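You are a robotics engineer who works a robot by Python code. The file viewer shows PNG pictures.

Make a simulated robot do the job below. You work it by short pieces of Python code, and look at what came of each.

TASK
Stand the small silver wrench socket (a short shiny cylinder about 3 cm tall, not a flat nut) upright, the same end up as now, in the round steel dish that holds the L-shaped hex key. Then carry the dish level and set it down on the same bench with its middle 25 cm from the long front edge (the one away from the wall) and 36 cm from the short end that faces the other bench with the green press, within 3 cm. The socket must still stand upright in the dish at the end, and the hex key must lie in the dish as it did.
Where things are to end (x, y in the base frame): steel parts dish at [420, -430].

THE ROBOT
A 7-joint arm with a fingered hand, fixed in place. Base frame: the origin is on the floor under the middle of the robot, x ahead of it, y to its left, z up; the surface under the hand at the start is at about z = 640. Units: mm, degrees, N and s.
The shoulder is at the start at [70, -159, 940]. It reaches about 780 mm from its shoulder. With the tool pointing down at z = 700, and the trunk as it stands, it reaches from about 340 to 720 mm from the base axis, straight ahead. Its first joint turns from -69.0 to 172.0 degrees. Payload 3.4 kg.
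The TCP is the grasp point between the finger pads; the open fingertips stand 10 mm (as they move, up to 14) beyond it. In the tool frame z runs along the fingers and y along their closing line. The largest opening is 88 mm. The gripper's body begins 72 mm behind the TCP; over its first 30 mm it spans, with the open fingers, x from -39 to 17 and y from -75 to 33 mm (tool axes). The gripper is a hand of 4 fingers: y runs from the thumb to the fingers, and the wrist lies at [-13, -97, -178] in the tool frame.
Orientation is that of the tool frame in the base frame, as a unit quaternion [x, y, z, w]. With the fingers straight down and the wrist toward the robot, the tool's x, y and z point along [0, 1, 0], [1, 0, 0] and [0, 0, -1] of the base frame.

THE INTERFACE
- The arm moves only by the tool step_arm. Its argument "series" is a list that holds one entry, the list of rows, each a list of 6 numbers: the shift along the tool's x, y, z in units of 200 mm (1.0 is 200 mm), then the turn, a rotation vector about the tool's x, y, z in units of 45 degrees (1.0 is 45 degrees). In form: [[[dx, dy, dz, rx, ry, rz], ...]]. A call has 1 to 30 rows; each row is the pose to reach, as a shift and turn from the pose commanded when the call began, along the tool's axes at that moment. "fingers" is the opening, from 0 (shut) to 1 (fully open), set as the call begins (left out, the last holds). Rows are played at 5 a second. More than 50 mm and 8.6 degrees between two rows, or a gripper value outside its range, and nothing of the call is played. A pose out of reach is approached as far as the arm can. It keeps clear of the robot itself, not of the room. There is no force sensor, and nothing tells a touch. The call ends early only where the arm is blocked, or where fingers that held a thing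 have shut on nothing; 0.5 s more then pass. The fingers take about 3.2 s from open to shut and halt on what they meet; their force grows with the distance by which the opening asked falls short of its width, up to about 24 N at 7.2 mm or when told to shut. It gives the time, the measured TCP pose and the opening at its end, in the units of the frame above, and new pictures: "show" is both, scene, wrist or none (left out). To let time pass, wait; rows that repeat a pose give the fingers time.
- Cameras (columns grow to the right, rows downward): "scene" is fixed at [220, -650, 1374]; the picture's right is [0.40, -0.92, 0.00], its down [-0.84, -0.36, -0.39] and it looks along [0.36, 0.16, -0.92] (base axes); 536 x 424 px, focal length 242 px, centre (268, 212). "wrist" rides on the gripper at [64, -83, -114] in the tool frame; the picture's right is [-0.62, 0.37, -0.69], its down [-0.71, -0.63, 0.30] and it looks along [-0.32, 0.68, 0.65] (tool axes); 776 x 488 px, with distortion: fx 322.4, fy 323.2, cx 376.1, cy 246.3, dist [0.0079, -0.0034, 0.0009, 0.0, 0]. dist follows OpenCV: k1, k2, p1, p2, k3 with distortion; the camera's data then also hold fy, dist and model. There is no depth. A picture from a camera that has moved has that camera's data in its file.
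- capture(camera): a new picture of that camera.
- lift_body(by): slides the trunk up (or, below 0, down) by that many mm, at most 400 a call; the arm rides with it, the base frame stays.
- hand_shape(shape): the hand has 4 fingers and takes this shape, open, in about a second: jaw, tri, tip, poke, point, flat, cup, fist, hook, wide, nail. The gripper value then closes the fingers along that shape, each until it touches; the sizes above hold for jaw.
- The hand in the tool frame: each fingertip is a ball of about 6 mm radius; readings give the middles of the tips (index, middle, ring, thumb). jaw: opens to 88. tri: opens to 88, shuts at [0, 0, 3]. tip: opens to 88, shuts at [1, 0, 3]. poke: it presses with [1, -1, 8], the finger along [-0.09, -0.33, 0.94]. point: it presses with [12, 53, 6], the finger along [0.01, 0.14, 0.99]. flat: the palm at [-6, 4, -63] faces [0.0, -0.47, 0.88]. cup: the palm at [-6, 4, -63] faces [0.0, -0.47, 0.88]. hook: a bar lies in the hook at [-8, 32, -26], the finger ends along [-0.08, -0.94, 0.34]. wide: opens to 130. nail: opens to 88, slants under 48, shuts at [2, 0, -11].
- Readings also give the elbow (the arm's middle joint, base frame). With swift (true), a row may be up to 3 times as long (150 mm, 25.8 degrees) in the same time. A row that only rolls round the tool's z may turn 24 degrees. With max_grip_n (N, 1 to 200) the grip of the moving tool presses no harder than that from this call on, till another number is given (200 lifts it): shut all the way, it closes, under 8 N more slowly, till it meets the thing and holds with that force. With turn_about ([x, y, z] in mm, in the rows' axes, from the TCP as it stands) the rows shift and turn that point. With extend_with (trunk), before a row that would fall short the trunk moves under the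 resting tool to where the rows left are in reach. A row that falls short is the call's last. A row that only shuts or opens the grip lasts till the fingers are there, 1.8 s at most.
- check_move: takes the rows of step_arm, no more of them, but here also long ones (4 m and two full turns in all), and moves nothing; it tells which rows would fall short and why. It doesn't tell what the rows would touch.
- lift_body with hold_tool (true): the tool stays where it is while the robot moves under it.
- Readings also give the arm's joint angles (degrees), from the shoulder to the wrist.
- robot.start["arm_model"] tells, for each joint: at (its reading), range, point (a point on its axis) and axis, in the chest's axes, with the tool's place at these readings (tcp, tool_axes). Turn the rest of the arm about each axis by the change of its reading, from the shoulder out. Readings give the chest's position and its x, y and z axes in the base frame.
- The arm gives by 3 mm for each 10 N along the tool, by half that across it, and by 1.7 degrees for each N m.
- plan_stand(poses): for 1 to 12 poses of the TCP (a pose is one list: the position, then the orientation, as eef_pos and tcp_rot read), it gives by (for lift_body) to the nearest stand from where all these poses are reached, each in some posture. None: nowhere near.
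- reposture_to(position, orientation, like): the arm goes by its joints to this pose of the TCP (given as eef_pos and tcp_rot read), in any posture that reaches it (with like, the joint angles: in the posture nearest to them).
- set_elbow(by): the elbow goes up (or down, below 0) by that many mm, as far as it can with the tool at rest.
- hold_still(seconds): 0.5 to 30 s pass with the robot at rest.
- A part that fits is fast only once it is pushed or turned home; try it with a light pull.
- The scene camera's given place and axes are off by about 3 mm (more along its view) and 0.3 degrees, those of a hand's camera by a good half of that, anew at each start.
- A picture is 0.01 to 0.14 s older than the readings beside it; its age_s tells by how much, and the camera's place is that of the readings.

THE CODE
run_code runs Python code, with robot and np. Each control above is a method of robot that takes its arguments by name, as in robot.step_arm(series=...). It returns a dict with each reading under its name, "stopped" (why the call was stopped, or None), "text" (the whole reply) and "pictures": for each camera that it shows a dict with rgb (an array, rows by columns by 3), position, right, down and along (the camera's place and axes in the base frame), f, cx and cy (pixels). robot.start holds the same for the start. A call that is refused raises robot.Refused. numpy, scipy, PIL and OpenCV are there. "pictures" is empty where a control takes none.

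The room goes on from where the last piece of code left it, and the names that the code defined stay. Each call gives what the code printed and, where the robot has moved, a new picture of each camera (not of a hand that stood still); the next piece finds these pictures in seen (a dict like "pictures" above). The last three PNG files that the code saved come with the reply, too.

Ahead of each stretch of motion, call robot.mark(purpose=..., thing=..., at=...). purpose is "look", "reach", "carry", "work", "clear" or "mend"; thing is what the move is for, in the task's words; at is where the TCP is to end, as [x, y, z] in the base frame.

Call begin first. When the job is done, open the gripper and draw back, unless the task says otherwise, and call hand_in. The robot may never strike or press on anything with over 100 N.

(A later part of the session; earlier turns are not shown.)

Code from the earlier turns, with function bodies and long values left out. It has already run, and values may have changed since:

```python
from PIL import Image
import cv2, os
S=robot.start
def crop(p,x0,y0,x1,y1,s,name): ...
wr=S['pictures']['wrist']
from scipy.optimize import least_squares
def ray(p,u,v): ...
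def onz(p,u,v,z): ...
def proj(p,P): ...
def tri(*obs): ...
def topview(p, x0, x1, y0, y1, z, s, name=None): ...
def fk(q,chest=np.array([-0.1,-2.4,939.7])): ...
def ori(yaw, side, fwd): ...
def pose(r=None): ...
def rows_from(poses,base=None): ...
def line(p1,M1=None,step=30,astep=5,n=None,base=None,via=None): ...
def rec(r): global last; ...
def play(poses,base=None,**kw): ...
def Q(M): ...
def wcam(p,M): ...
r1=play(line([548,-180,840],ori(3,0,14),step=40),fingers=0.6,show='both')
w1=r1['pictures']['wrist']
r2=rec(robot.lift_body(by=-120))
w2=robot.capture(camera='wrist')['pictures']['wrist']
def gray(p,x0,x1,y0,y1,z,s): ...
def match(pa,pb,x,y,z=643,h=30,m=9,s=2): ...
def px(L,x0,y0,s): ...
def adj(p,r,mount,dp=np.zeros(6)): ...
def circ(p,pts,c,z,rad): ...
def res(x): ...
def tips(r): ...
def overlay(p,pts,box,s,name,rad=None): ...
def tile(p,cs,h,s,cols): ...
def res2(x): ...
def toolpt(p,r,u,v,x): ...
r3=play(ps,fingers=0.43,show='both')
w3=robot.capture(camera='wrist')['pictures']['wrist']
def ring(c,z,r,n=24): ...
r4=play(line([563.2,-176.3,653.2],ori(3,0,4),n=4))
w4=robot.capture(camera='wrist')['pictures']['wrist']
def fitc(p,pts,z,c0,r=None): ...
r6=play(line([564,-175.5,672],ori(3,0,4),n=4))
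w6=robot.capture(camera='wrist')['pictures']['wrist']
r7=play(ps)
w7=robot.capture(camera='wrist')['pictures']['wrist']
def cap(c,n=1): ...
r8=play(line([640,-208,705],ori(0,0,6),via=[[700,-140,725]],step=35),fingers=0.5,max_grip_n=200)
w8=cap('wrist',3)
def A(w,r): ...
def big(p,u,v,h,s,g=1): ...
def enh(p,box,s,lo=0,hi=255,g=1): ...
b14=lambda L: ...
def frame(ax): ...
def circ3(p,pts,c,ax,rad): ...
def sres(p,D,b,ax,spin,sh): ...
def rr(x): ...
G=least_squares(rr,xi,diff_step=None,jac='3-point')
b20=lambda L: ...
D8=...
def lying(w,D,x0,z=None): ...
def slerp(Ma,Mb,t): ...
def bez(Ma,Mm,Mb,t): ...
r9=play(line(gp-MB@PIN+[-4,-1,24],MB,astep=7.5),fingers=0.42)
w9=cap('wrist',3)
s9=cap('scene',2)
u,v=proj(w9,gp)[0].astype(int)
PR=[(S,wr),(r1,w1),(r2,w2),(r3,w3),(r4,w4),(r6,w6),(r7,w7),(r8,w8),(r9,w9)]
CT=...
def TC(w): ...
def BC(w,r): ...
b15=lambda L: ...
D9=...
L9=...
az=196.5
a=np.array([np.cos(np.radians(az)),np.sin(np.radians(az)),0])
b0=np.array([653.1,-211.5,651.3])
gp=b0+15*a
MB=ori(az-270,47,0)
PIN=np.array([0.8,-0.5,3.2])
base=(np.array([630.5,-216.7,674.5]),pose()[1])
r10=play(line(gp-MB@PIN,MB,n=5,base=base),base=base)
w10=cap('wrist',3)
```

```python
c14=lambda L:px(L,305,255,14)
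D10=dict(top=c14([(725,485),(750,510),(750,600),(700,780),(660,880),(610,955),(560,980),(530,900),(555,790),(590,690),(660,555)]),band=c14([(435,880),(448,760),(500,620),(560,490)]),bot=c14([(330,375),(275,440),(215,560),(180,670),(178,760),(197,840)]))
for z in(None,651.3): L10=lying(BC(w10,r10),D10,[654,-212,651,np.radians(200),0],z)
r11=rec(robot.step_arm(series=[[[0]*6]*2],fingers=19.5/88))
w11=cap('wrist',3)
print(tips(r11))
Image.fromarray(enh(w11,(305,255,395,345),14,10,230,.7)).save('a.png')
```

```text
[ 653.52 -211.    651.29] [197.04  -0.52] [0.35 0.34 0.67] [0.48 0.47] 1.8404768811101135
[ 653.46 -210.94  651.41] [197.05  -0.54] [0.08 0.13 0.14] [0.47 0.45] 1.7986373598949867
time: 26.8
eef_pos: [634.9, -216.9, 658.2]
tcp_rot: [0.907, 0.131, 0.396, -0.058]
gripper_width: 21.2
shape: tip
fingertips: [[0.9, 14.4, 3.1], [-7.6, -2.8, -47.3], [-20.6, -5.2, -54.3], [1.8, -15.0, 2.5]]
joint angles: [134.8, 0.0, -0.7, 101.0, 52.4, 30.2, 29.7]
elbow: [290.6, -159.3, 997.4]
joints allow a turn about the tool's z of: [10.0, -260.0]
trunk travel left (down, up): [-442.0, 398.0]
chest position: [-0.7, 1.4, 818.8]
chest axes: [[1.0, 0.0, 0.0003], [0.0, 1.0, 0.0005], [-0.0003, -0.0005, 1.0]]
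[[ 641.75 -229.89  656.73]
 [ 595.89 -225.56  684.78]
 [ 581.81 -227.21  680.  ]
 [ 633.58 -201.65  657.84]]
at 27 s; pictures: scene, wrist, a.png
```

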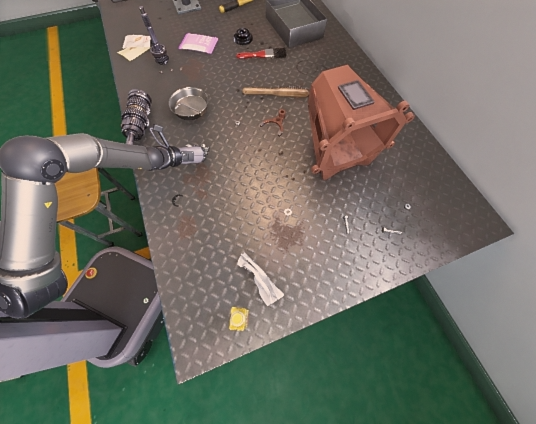

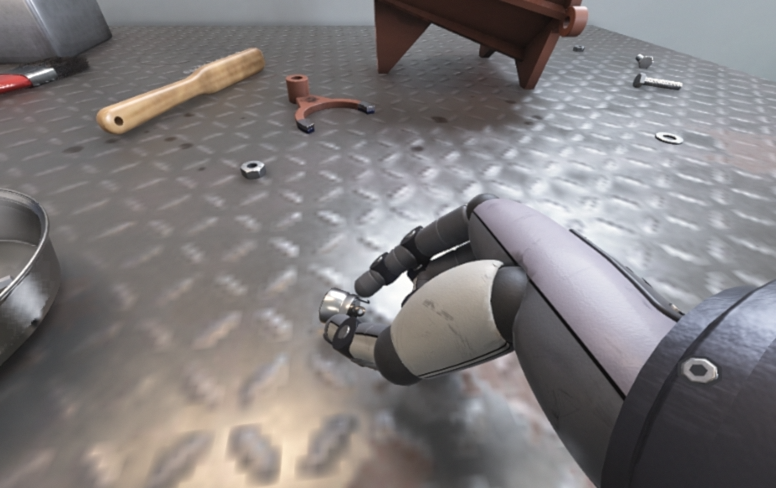

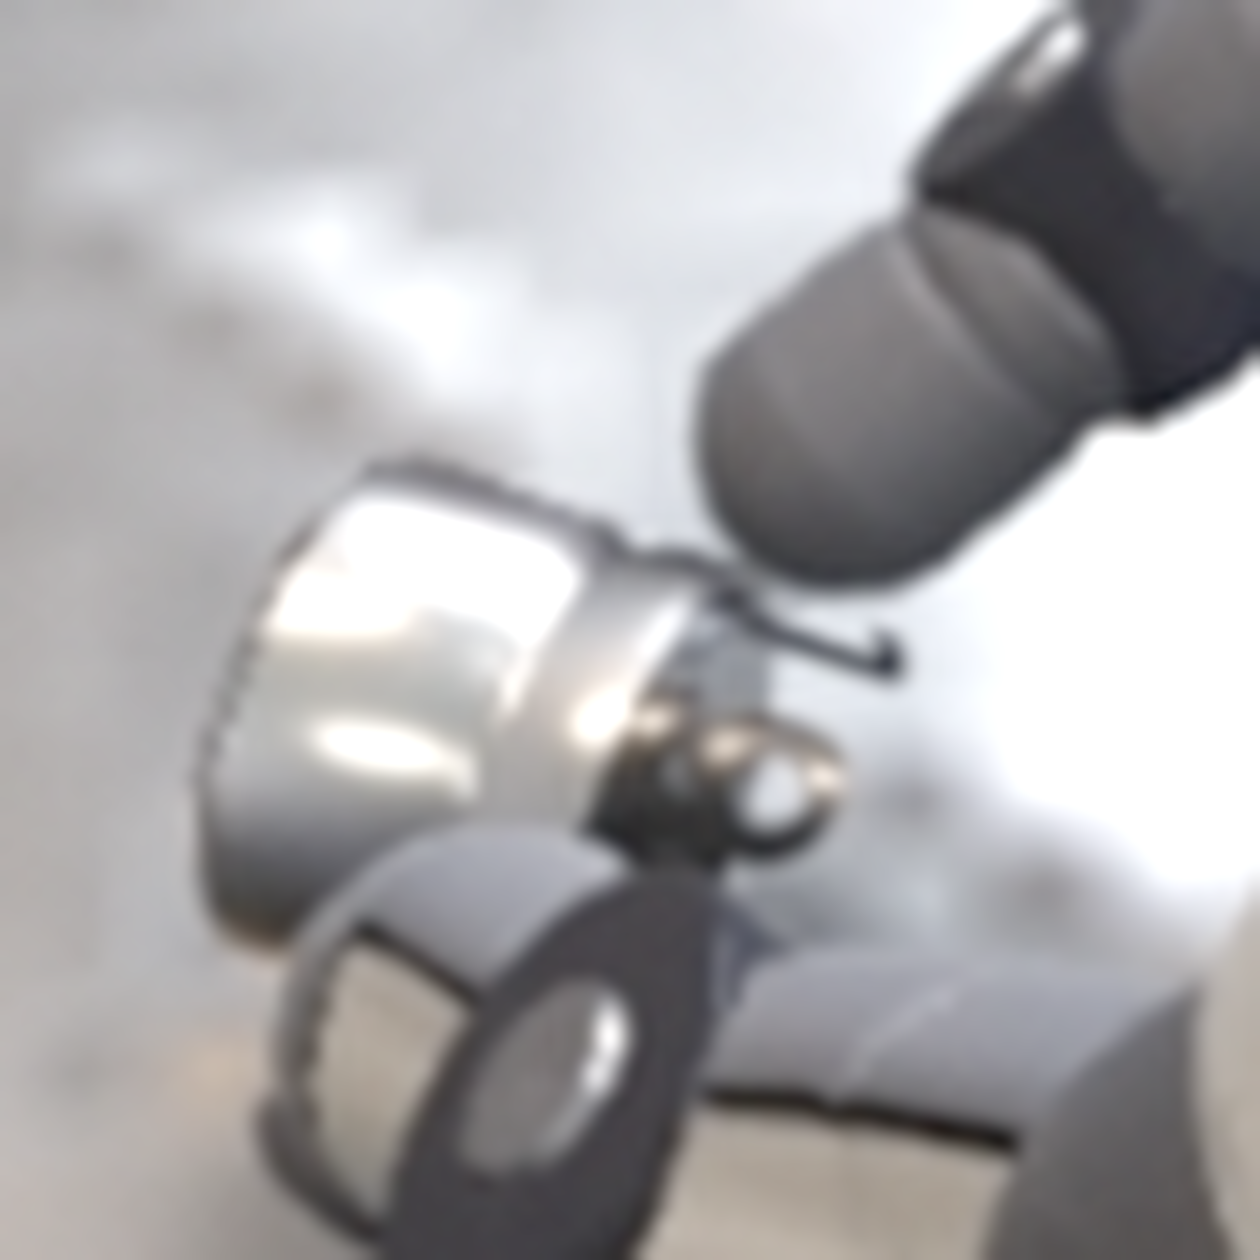

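```python
def ov(w,r,box,s,extra=[]):
    p=TC(w);x0,y0,x1,y1=box;im=enh(w,box,s,10,230,.7).copy()
    for P in np.array(r['fingertips']):
        q=(proj(p,P)[0]-[x0-.5,y0-.5])*s
        cv2.circle(im,(int(q[0]),int(q[1])),int(6*p['f']/((P-p['position'])@p['along'])*s),(255,0,0),1)
    for P in extra:
        q=(proj(p,P)[0]-[x0-.5,y0-.5])*s;cv2.circle(im,(int(q[0]),int(q[1])),2,(0,200,0),-1)
    return im
bx=(300,195,470,405)
Image.fromarray(np.hstack([ov(w10,r10,bx,5),ov(w11,r11,bx,5)])).save('a.png')
Image.fromarray(np.hstack([ov(w6,r6,bx,5),ov(w7,r7,bx,5)])).save('b.png')
D11=dict(top=c14([(740,585),(765,610),(770,680),(590,810),(615,750),(690,635)]),band=c14([(490,760),(530,670),(585,585)]),bot=c14([(365,470),(300,535),(235,650),(198,770),(198,850),(220,935)]))
for z in(None,651.3): L11=lying(BC(w11,r11),D11,[654,-212,651,np.radians(200),0],z)
print(w11['position']-w10['position'])
s11=cap('scene',2);crop(s11,150,110,230,190,14,'c.png')
```

```text
[ 651.25 -211.99  652.13] [193.89  -1.56] [0.46 0.43 0.81] [0.57 0.62] 1.8251212860867914
[ 651.53 -212.24  651.64] [193.85  -1.57] [0.1  0.15 0.16] [0.57 0.62] 1.7734396956869656
[0.8 1.5 4.3]
at 27 s; pictures: a.png, b.png, c.png
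```

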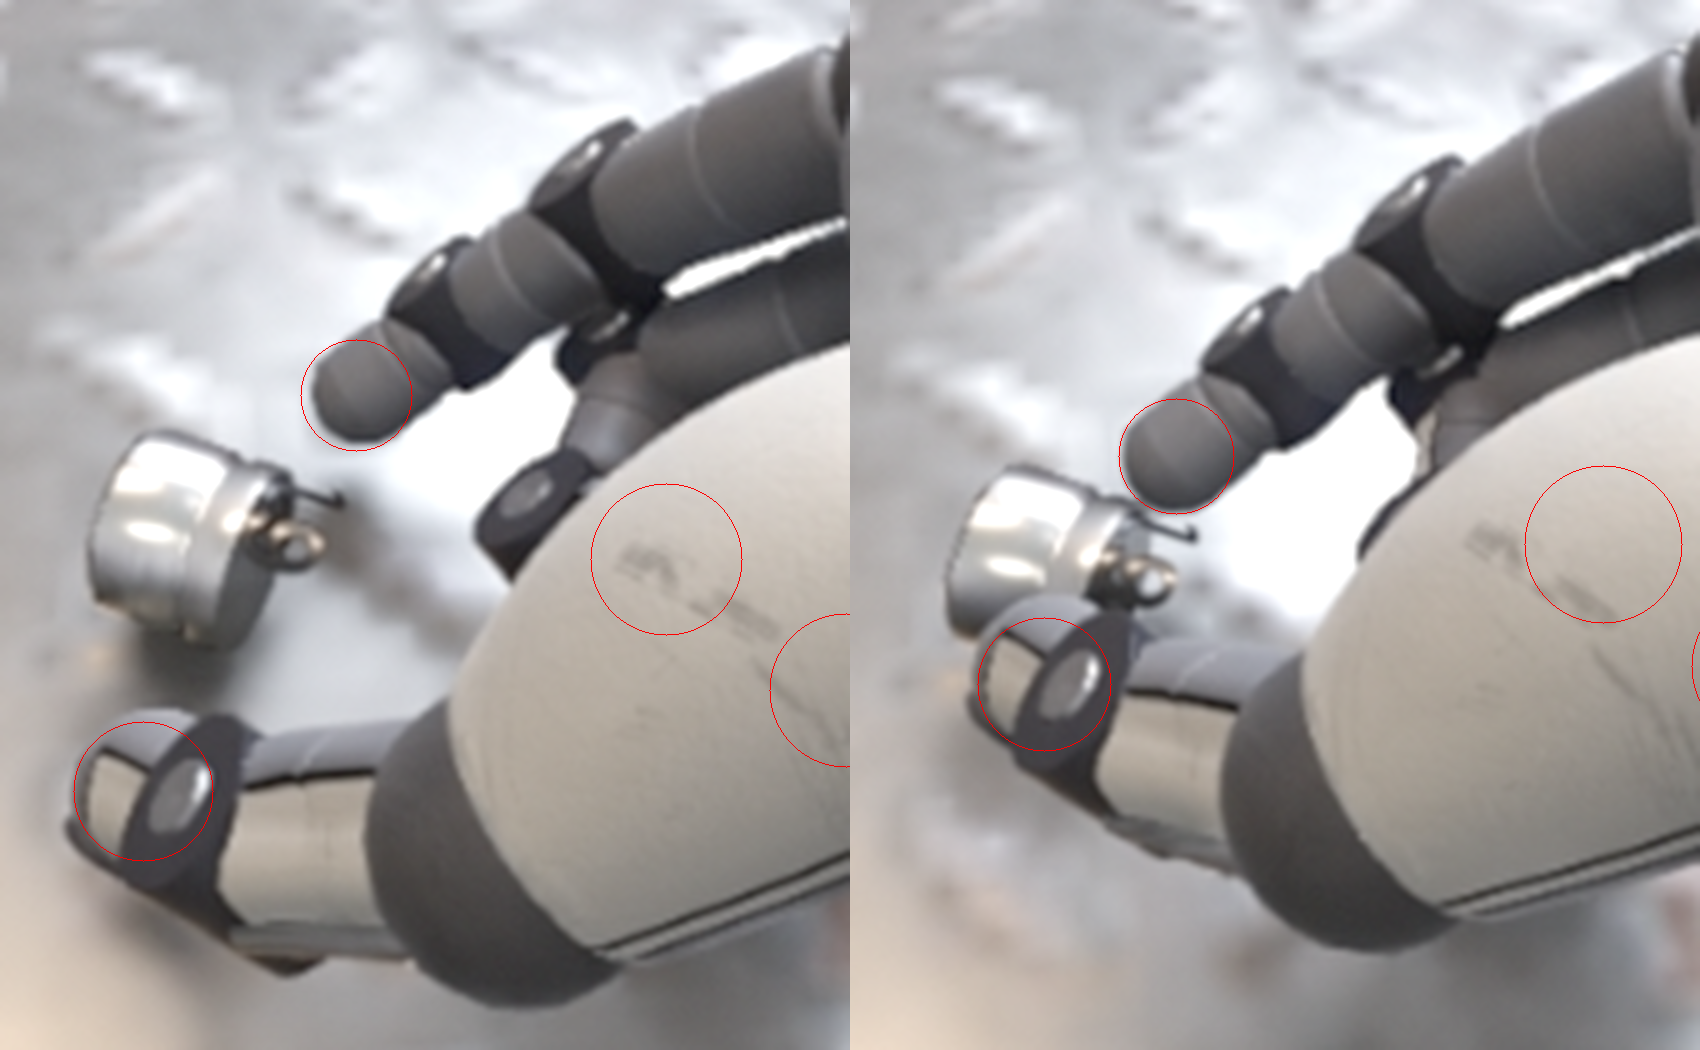

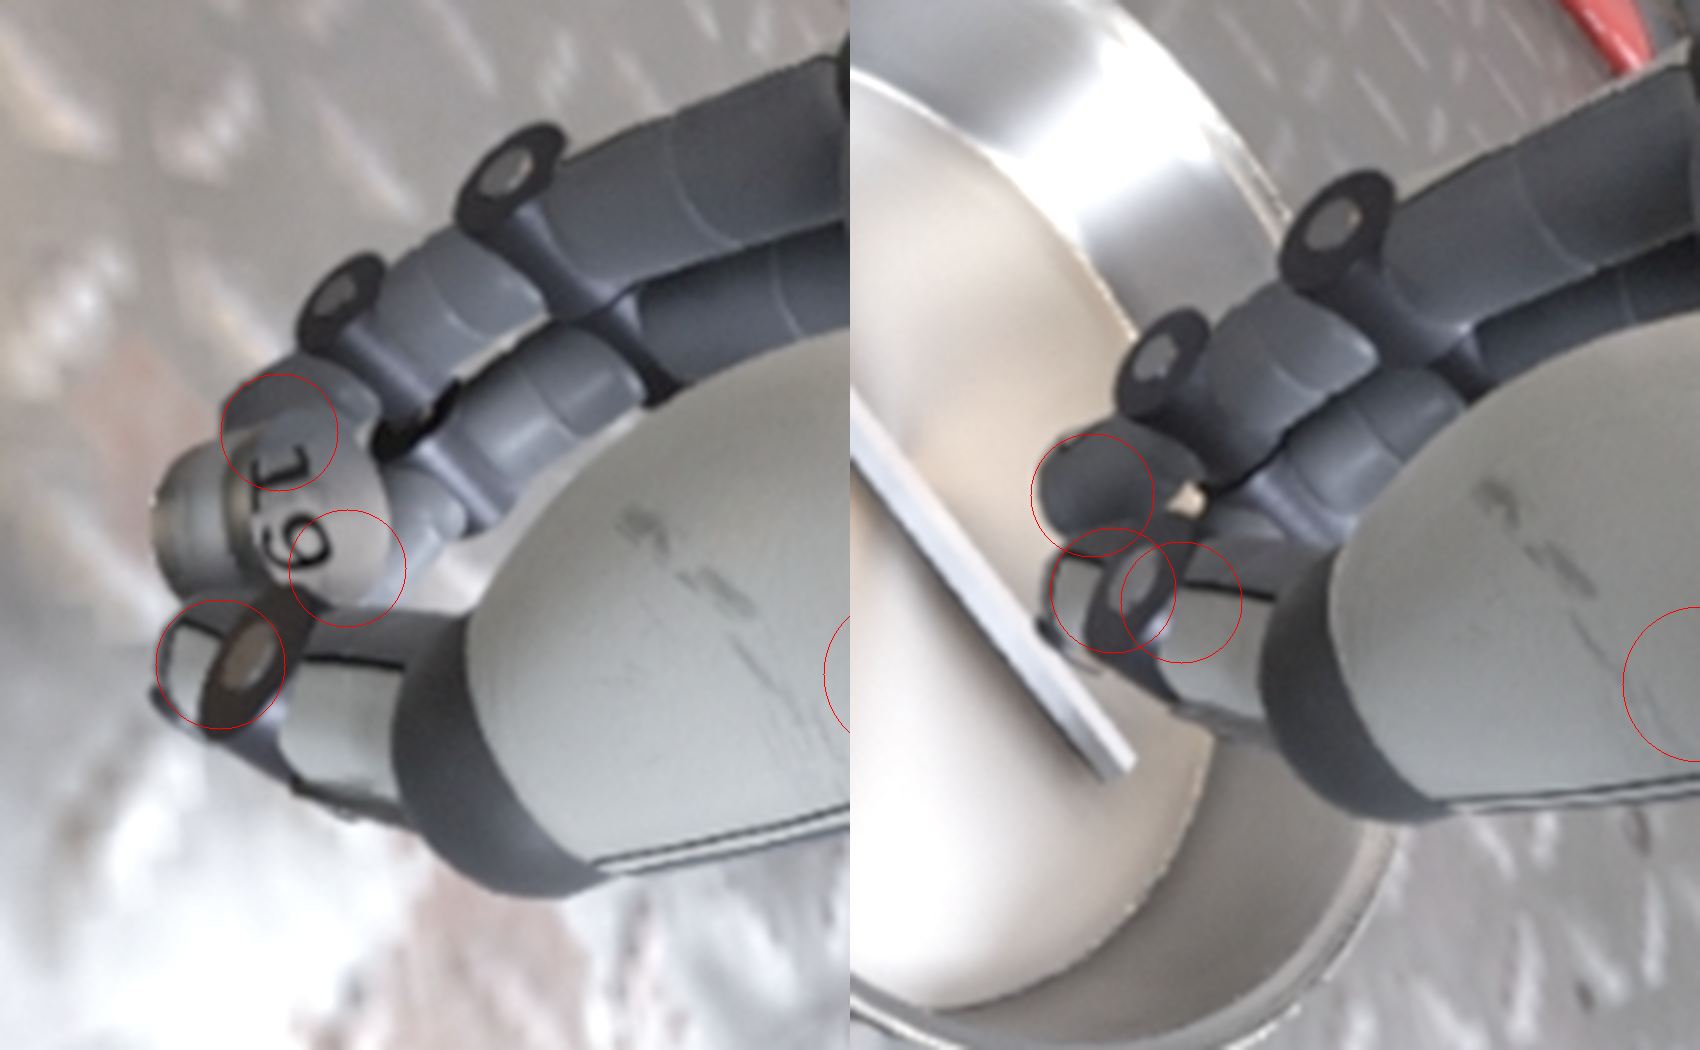

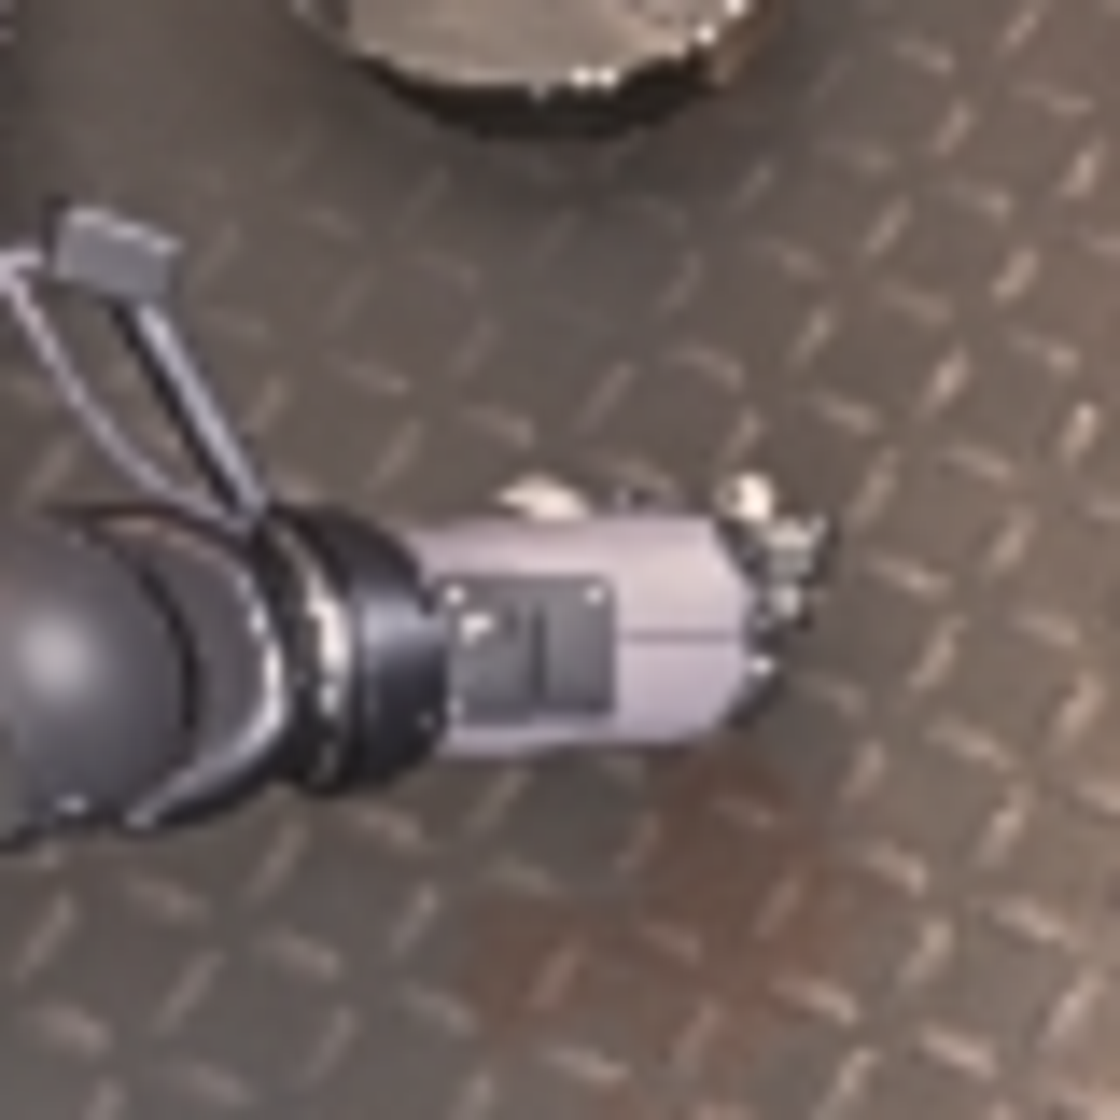

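```python
r12=rec(robot.step_arm(series=[[[0]*6]*2],fingers=28/88))
w12=cap('wrist',3)
print(tips(r12))
Image.fromarray(np.hstack([ov(w11,r11,bx,5),ov(w12,r12,bx,5)])).save('a.png')
for r in (r9,r10,r11,r12):
    print(fk(np.array(r['joint angles']),np.array([0,-0.7,820.]))[0]-r['eef_pos'])
```

```text
time: 27.7
eef_pos: [635.4, -216.6, 653.6]
tcp_rot: [0.908, 0.132, 0.393, -0.059]
gripper_width: 27.0
shape: tip
fingertips: [[1.1, 17.7, 1.8], [-6.7, -2.5, -46.3], [-21.9, -5.6, -53.2], [2.1, -18.2, 1.6]]
joint angles: [134.5, 0.0, -0.7, 100.9, 52.3, 30.2, 29.7]
elbow: [287.0, -157.3, 995.4]
joints allow a turn about the tool's z of: [10.0, -260.0]
trunk travel left (down, up): [-442.0, 398.0]
chest position: [0.9, -0.4, 819.6]
chest axes: [[1.0, 0.0, -0.0006], [0.0, 1.0, 0.0008], [0.0006, -0.0008, 1.0]]
[[ 642.44 -232.97  653.11]
 [ 597.96 -225.27  680.39]
 [ 582.28 -226.69  674.04]
 [ 632.69 -198.42  654.1 ]]
[-1.18  1.06  2.29]
[-1.38 -0.    1.99]
[0.5  1.18 0.58]
[-0.19  1.    2.87]
at 28 s; pictures: scene, wrist, a.png
```

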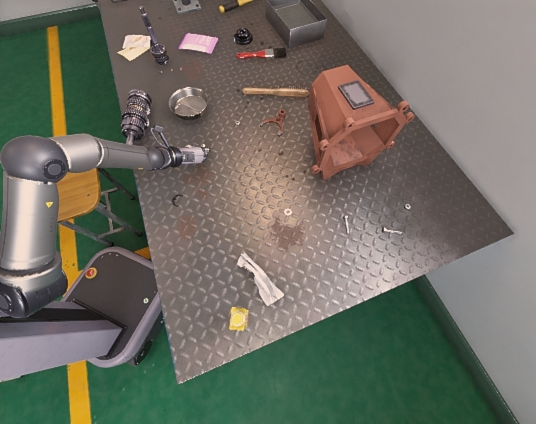

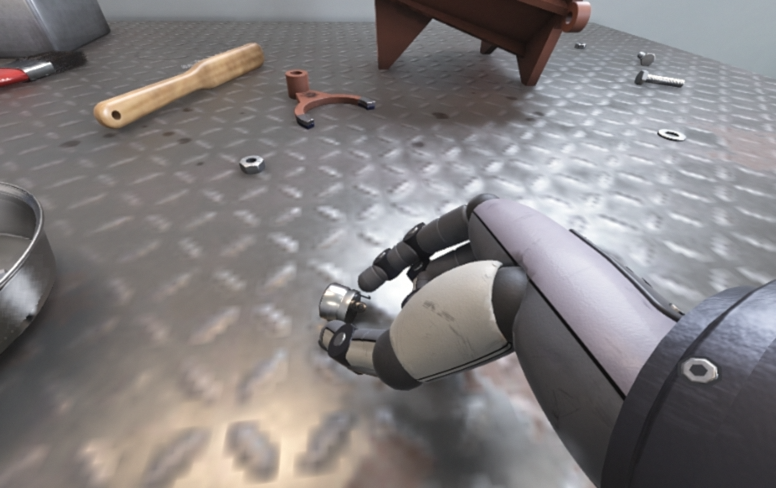

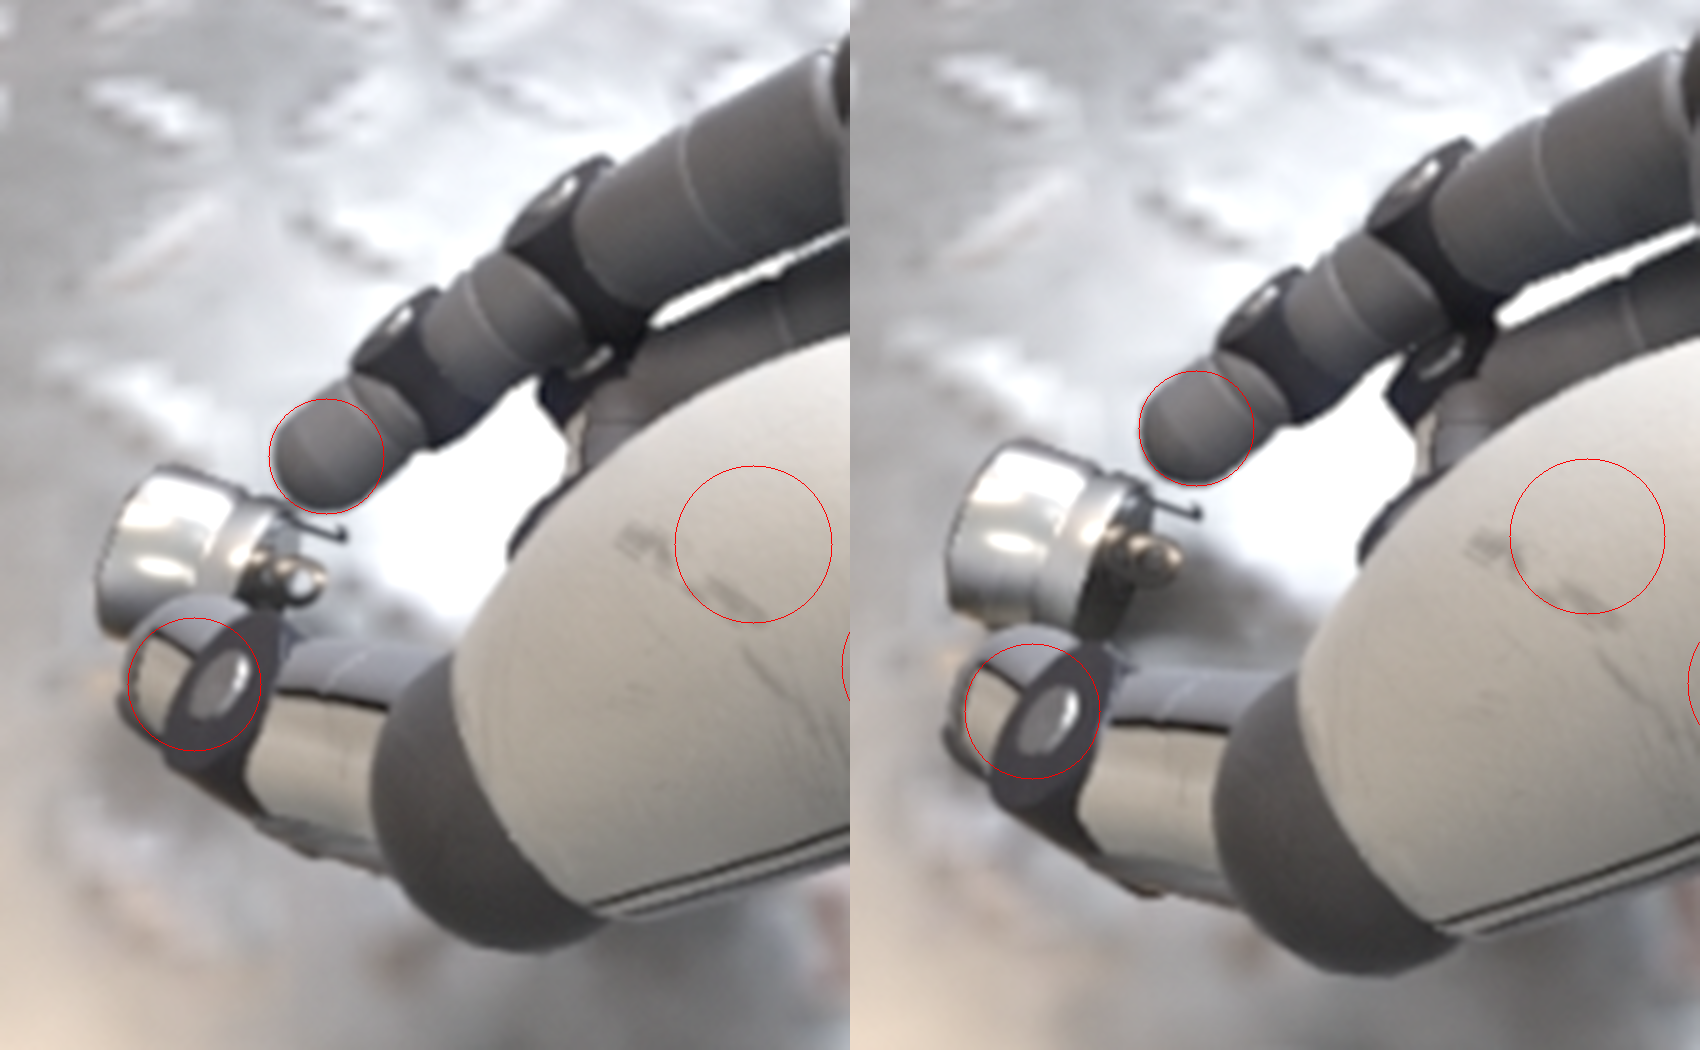

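```python
def rel(d,n=2,**kw):
    P,M=pose();return play(line(P+np.array(d,float),M,n=n),**kw)
r13=rel([0.2,-0.7,-2],n=3,fingers=40/88)
w13=cap('wrist',3)
print(tips(r13))
Image.fromarray(np.hstack([ov(w12,r12,bx,5),ov(w13,r13,bx,5)])).save('a.png')
Image.fromarray(enh(w13,(305,255,395,345),14,10,230,.7)).save('b.png')
```

```text
time: 28.9
eef_pos: [636.1, -215.9, 651.2]
tcp_rot: [0.908, 0.132, 0.393, -0.059]
gripper_width: 39.2
shape: tip
fingertips: [[0.1, 25.9, 3.8], [-6.5, -4.1, -39.8], [-20.8, -6.1, -47.5], [-0.2, -26.6, 2.1]]
joint angles: [134.0, 0.1, -0.6, 100.7, 52.1, 30.4, 29.9]
elbow: [290.4, -162.6, 994.6]
joints allow a turn about the tool's z of: [10.0, -260.0]
trunk travel left (down, up): [-442.0, 398.0]
chest position: [1.1, -0.4, 819.7]
chest axes: [[1.0, 0.0, -0.0008], [0.0, 1.0, 0.0009], [0.0008, -0.0009, 1.0]]
[[ 646.23 -239.9   648.59]
 [ 602.87 -221.62  673.7 ]
 [ 587.54 -224.1   668.54]
 [ 629.82 -190.01  649.71]]
at 29 s; pictures: scene, wrist, a.png, b.png
```

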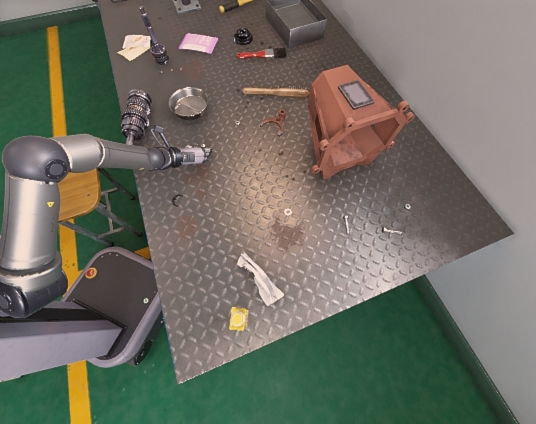

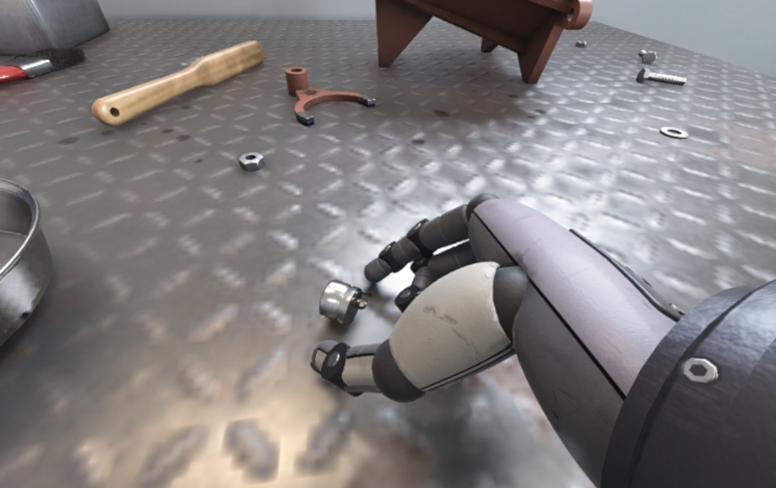

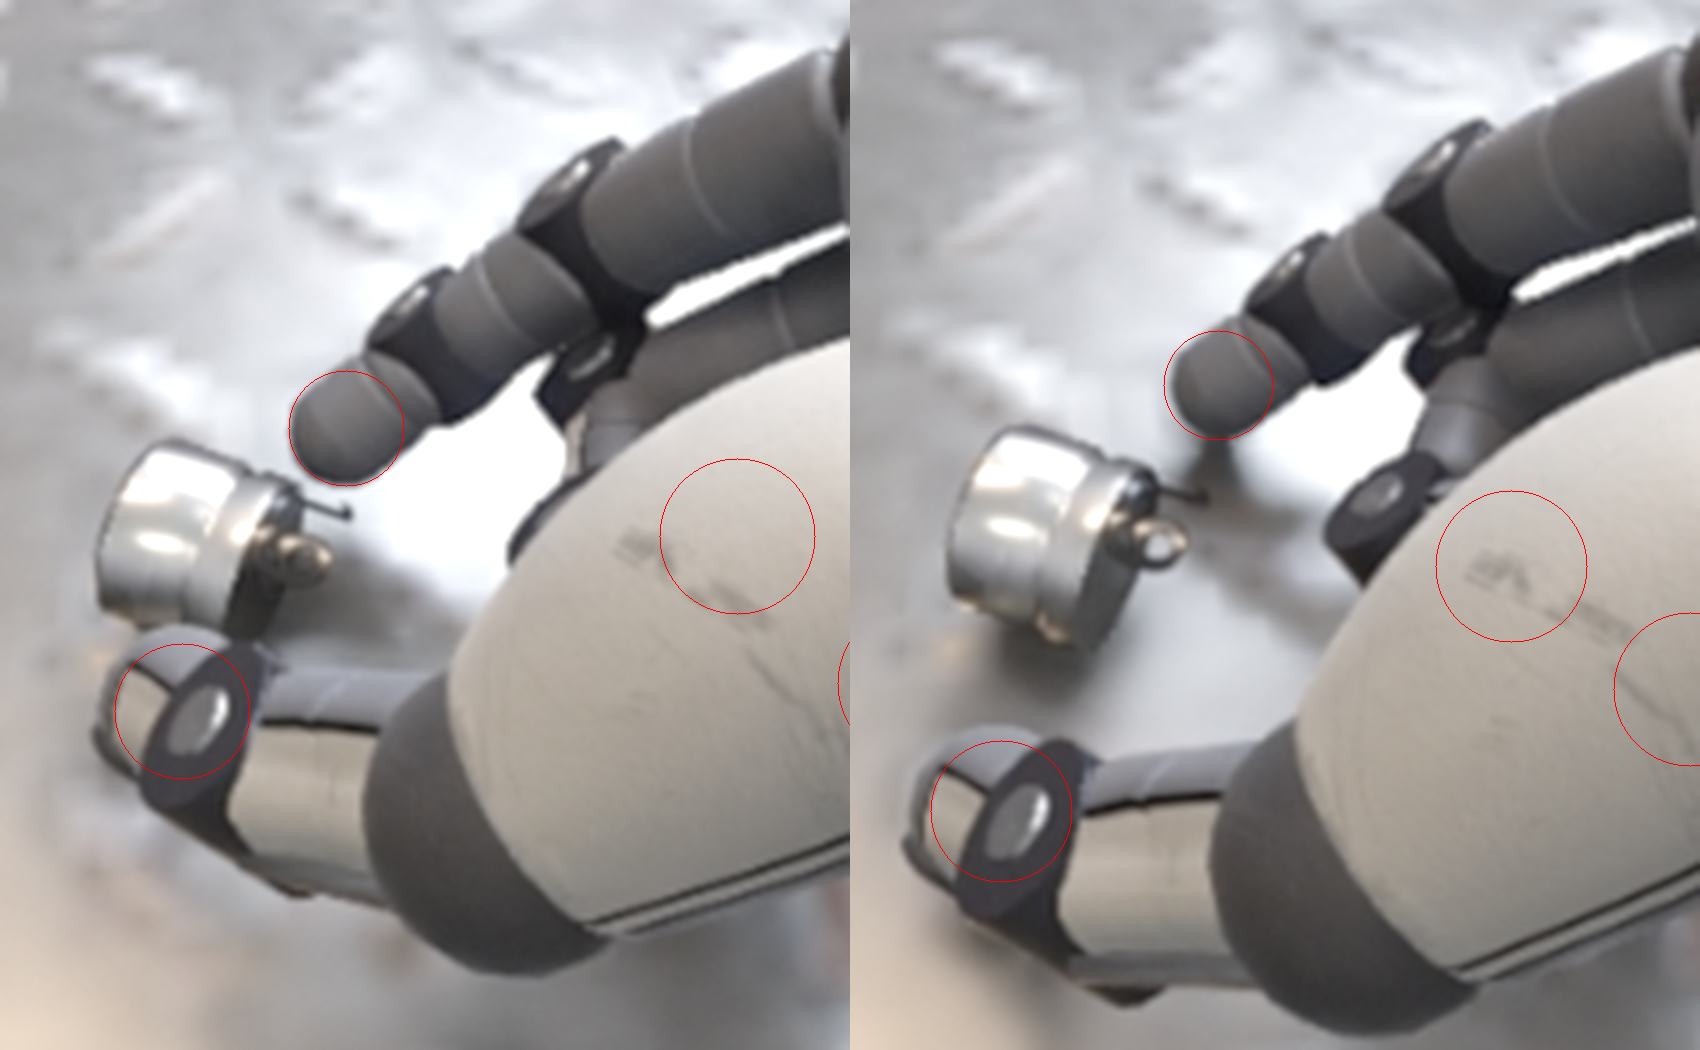

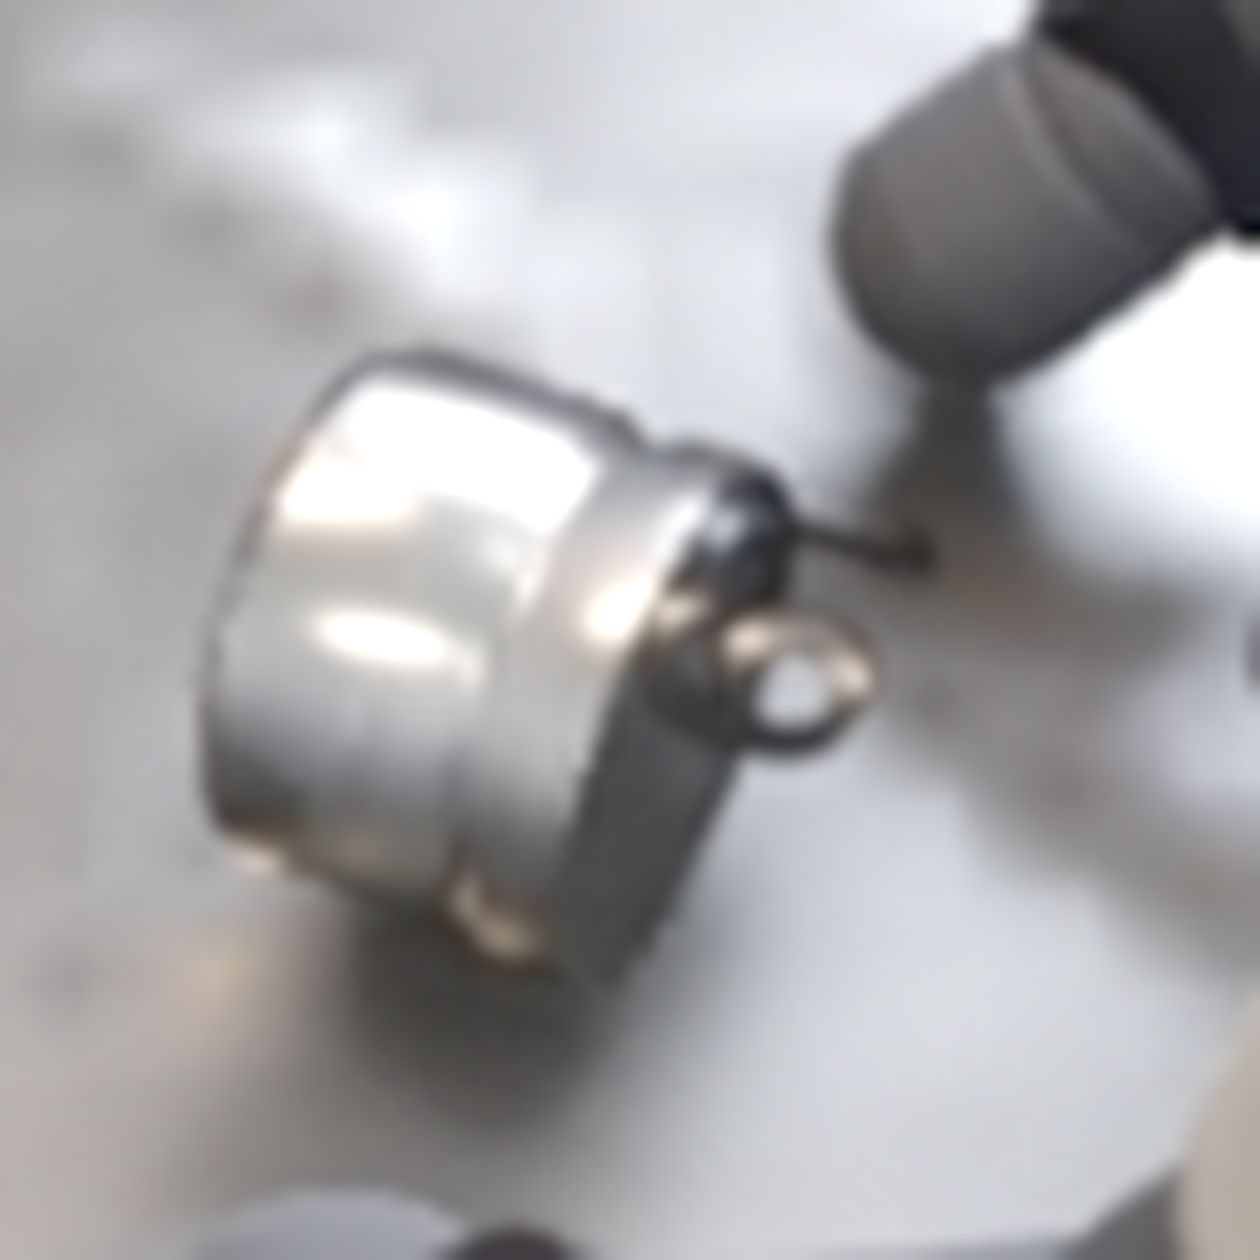

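```python
r14=rec(robot.step_arm(series=[[[0]*6]*2],fingers=0,max_grip_n=3))
w14=cap('wrist',3)
print(tips(r14))
Image.fromarray(np.hstack([ov(w13,r13,bx,5),ov(w14,r14,bx,5)])).save('a.png')
Image.fromarray(enh(w14,(305,255,395,345),14,10,230,.7)).save('b.png')
```

```text
time: 30.4
eef_pos: [635.9, -216.4, 651.1]
tcp_rot: [0.908, 0.132, 0.393, -0.059]
gripper_width: 18.1
shape: tip
fingertips: [[-0.3, 11.5, 3.0], [-7.0, -3.1, -43.7], [-20.9, -4.8, -49.3], [0.1, -14.8, 2.1]]
joint angles: [134.0, 0.2, -0.6, 100.7, 52.0, 30.4, 29.9]
elbow: [293.1, -160.2, 994.8]
joints allow a turn about the tool's z of: [10.0, -260.0]
trunk travel left (down, up): [-442.0, 398.0]
chest position: [1.1, -0.4, 819.7]
chest axes: [[1.0, 0.0, -0.0009], [0.0, 1.0, 0.0009], [0.0009, -0.0009, 1.0]]
[[ 641.09 -226.84  648.79]
 [ 599.91 -224.    675.9 ]
 [ 586.39 -226.24  669.6 ]
 [ 633.2  -201.76  649.79]]
at 30 s; pictures: scene, wrist, a.png, b.png
```

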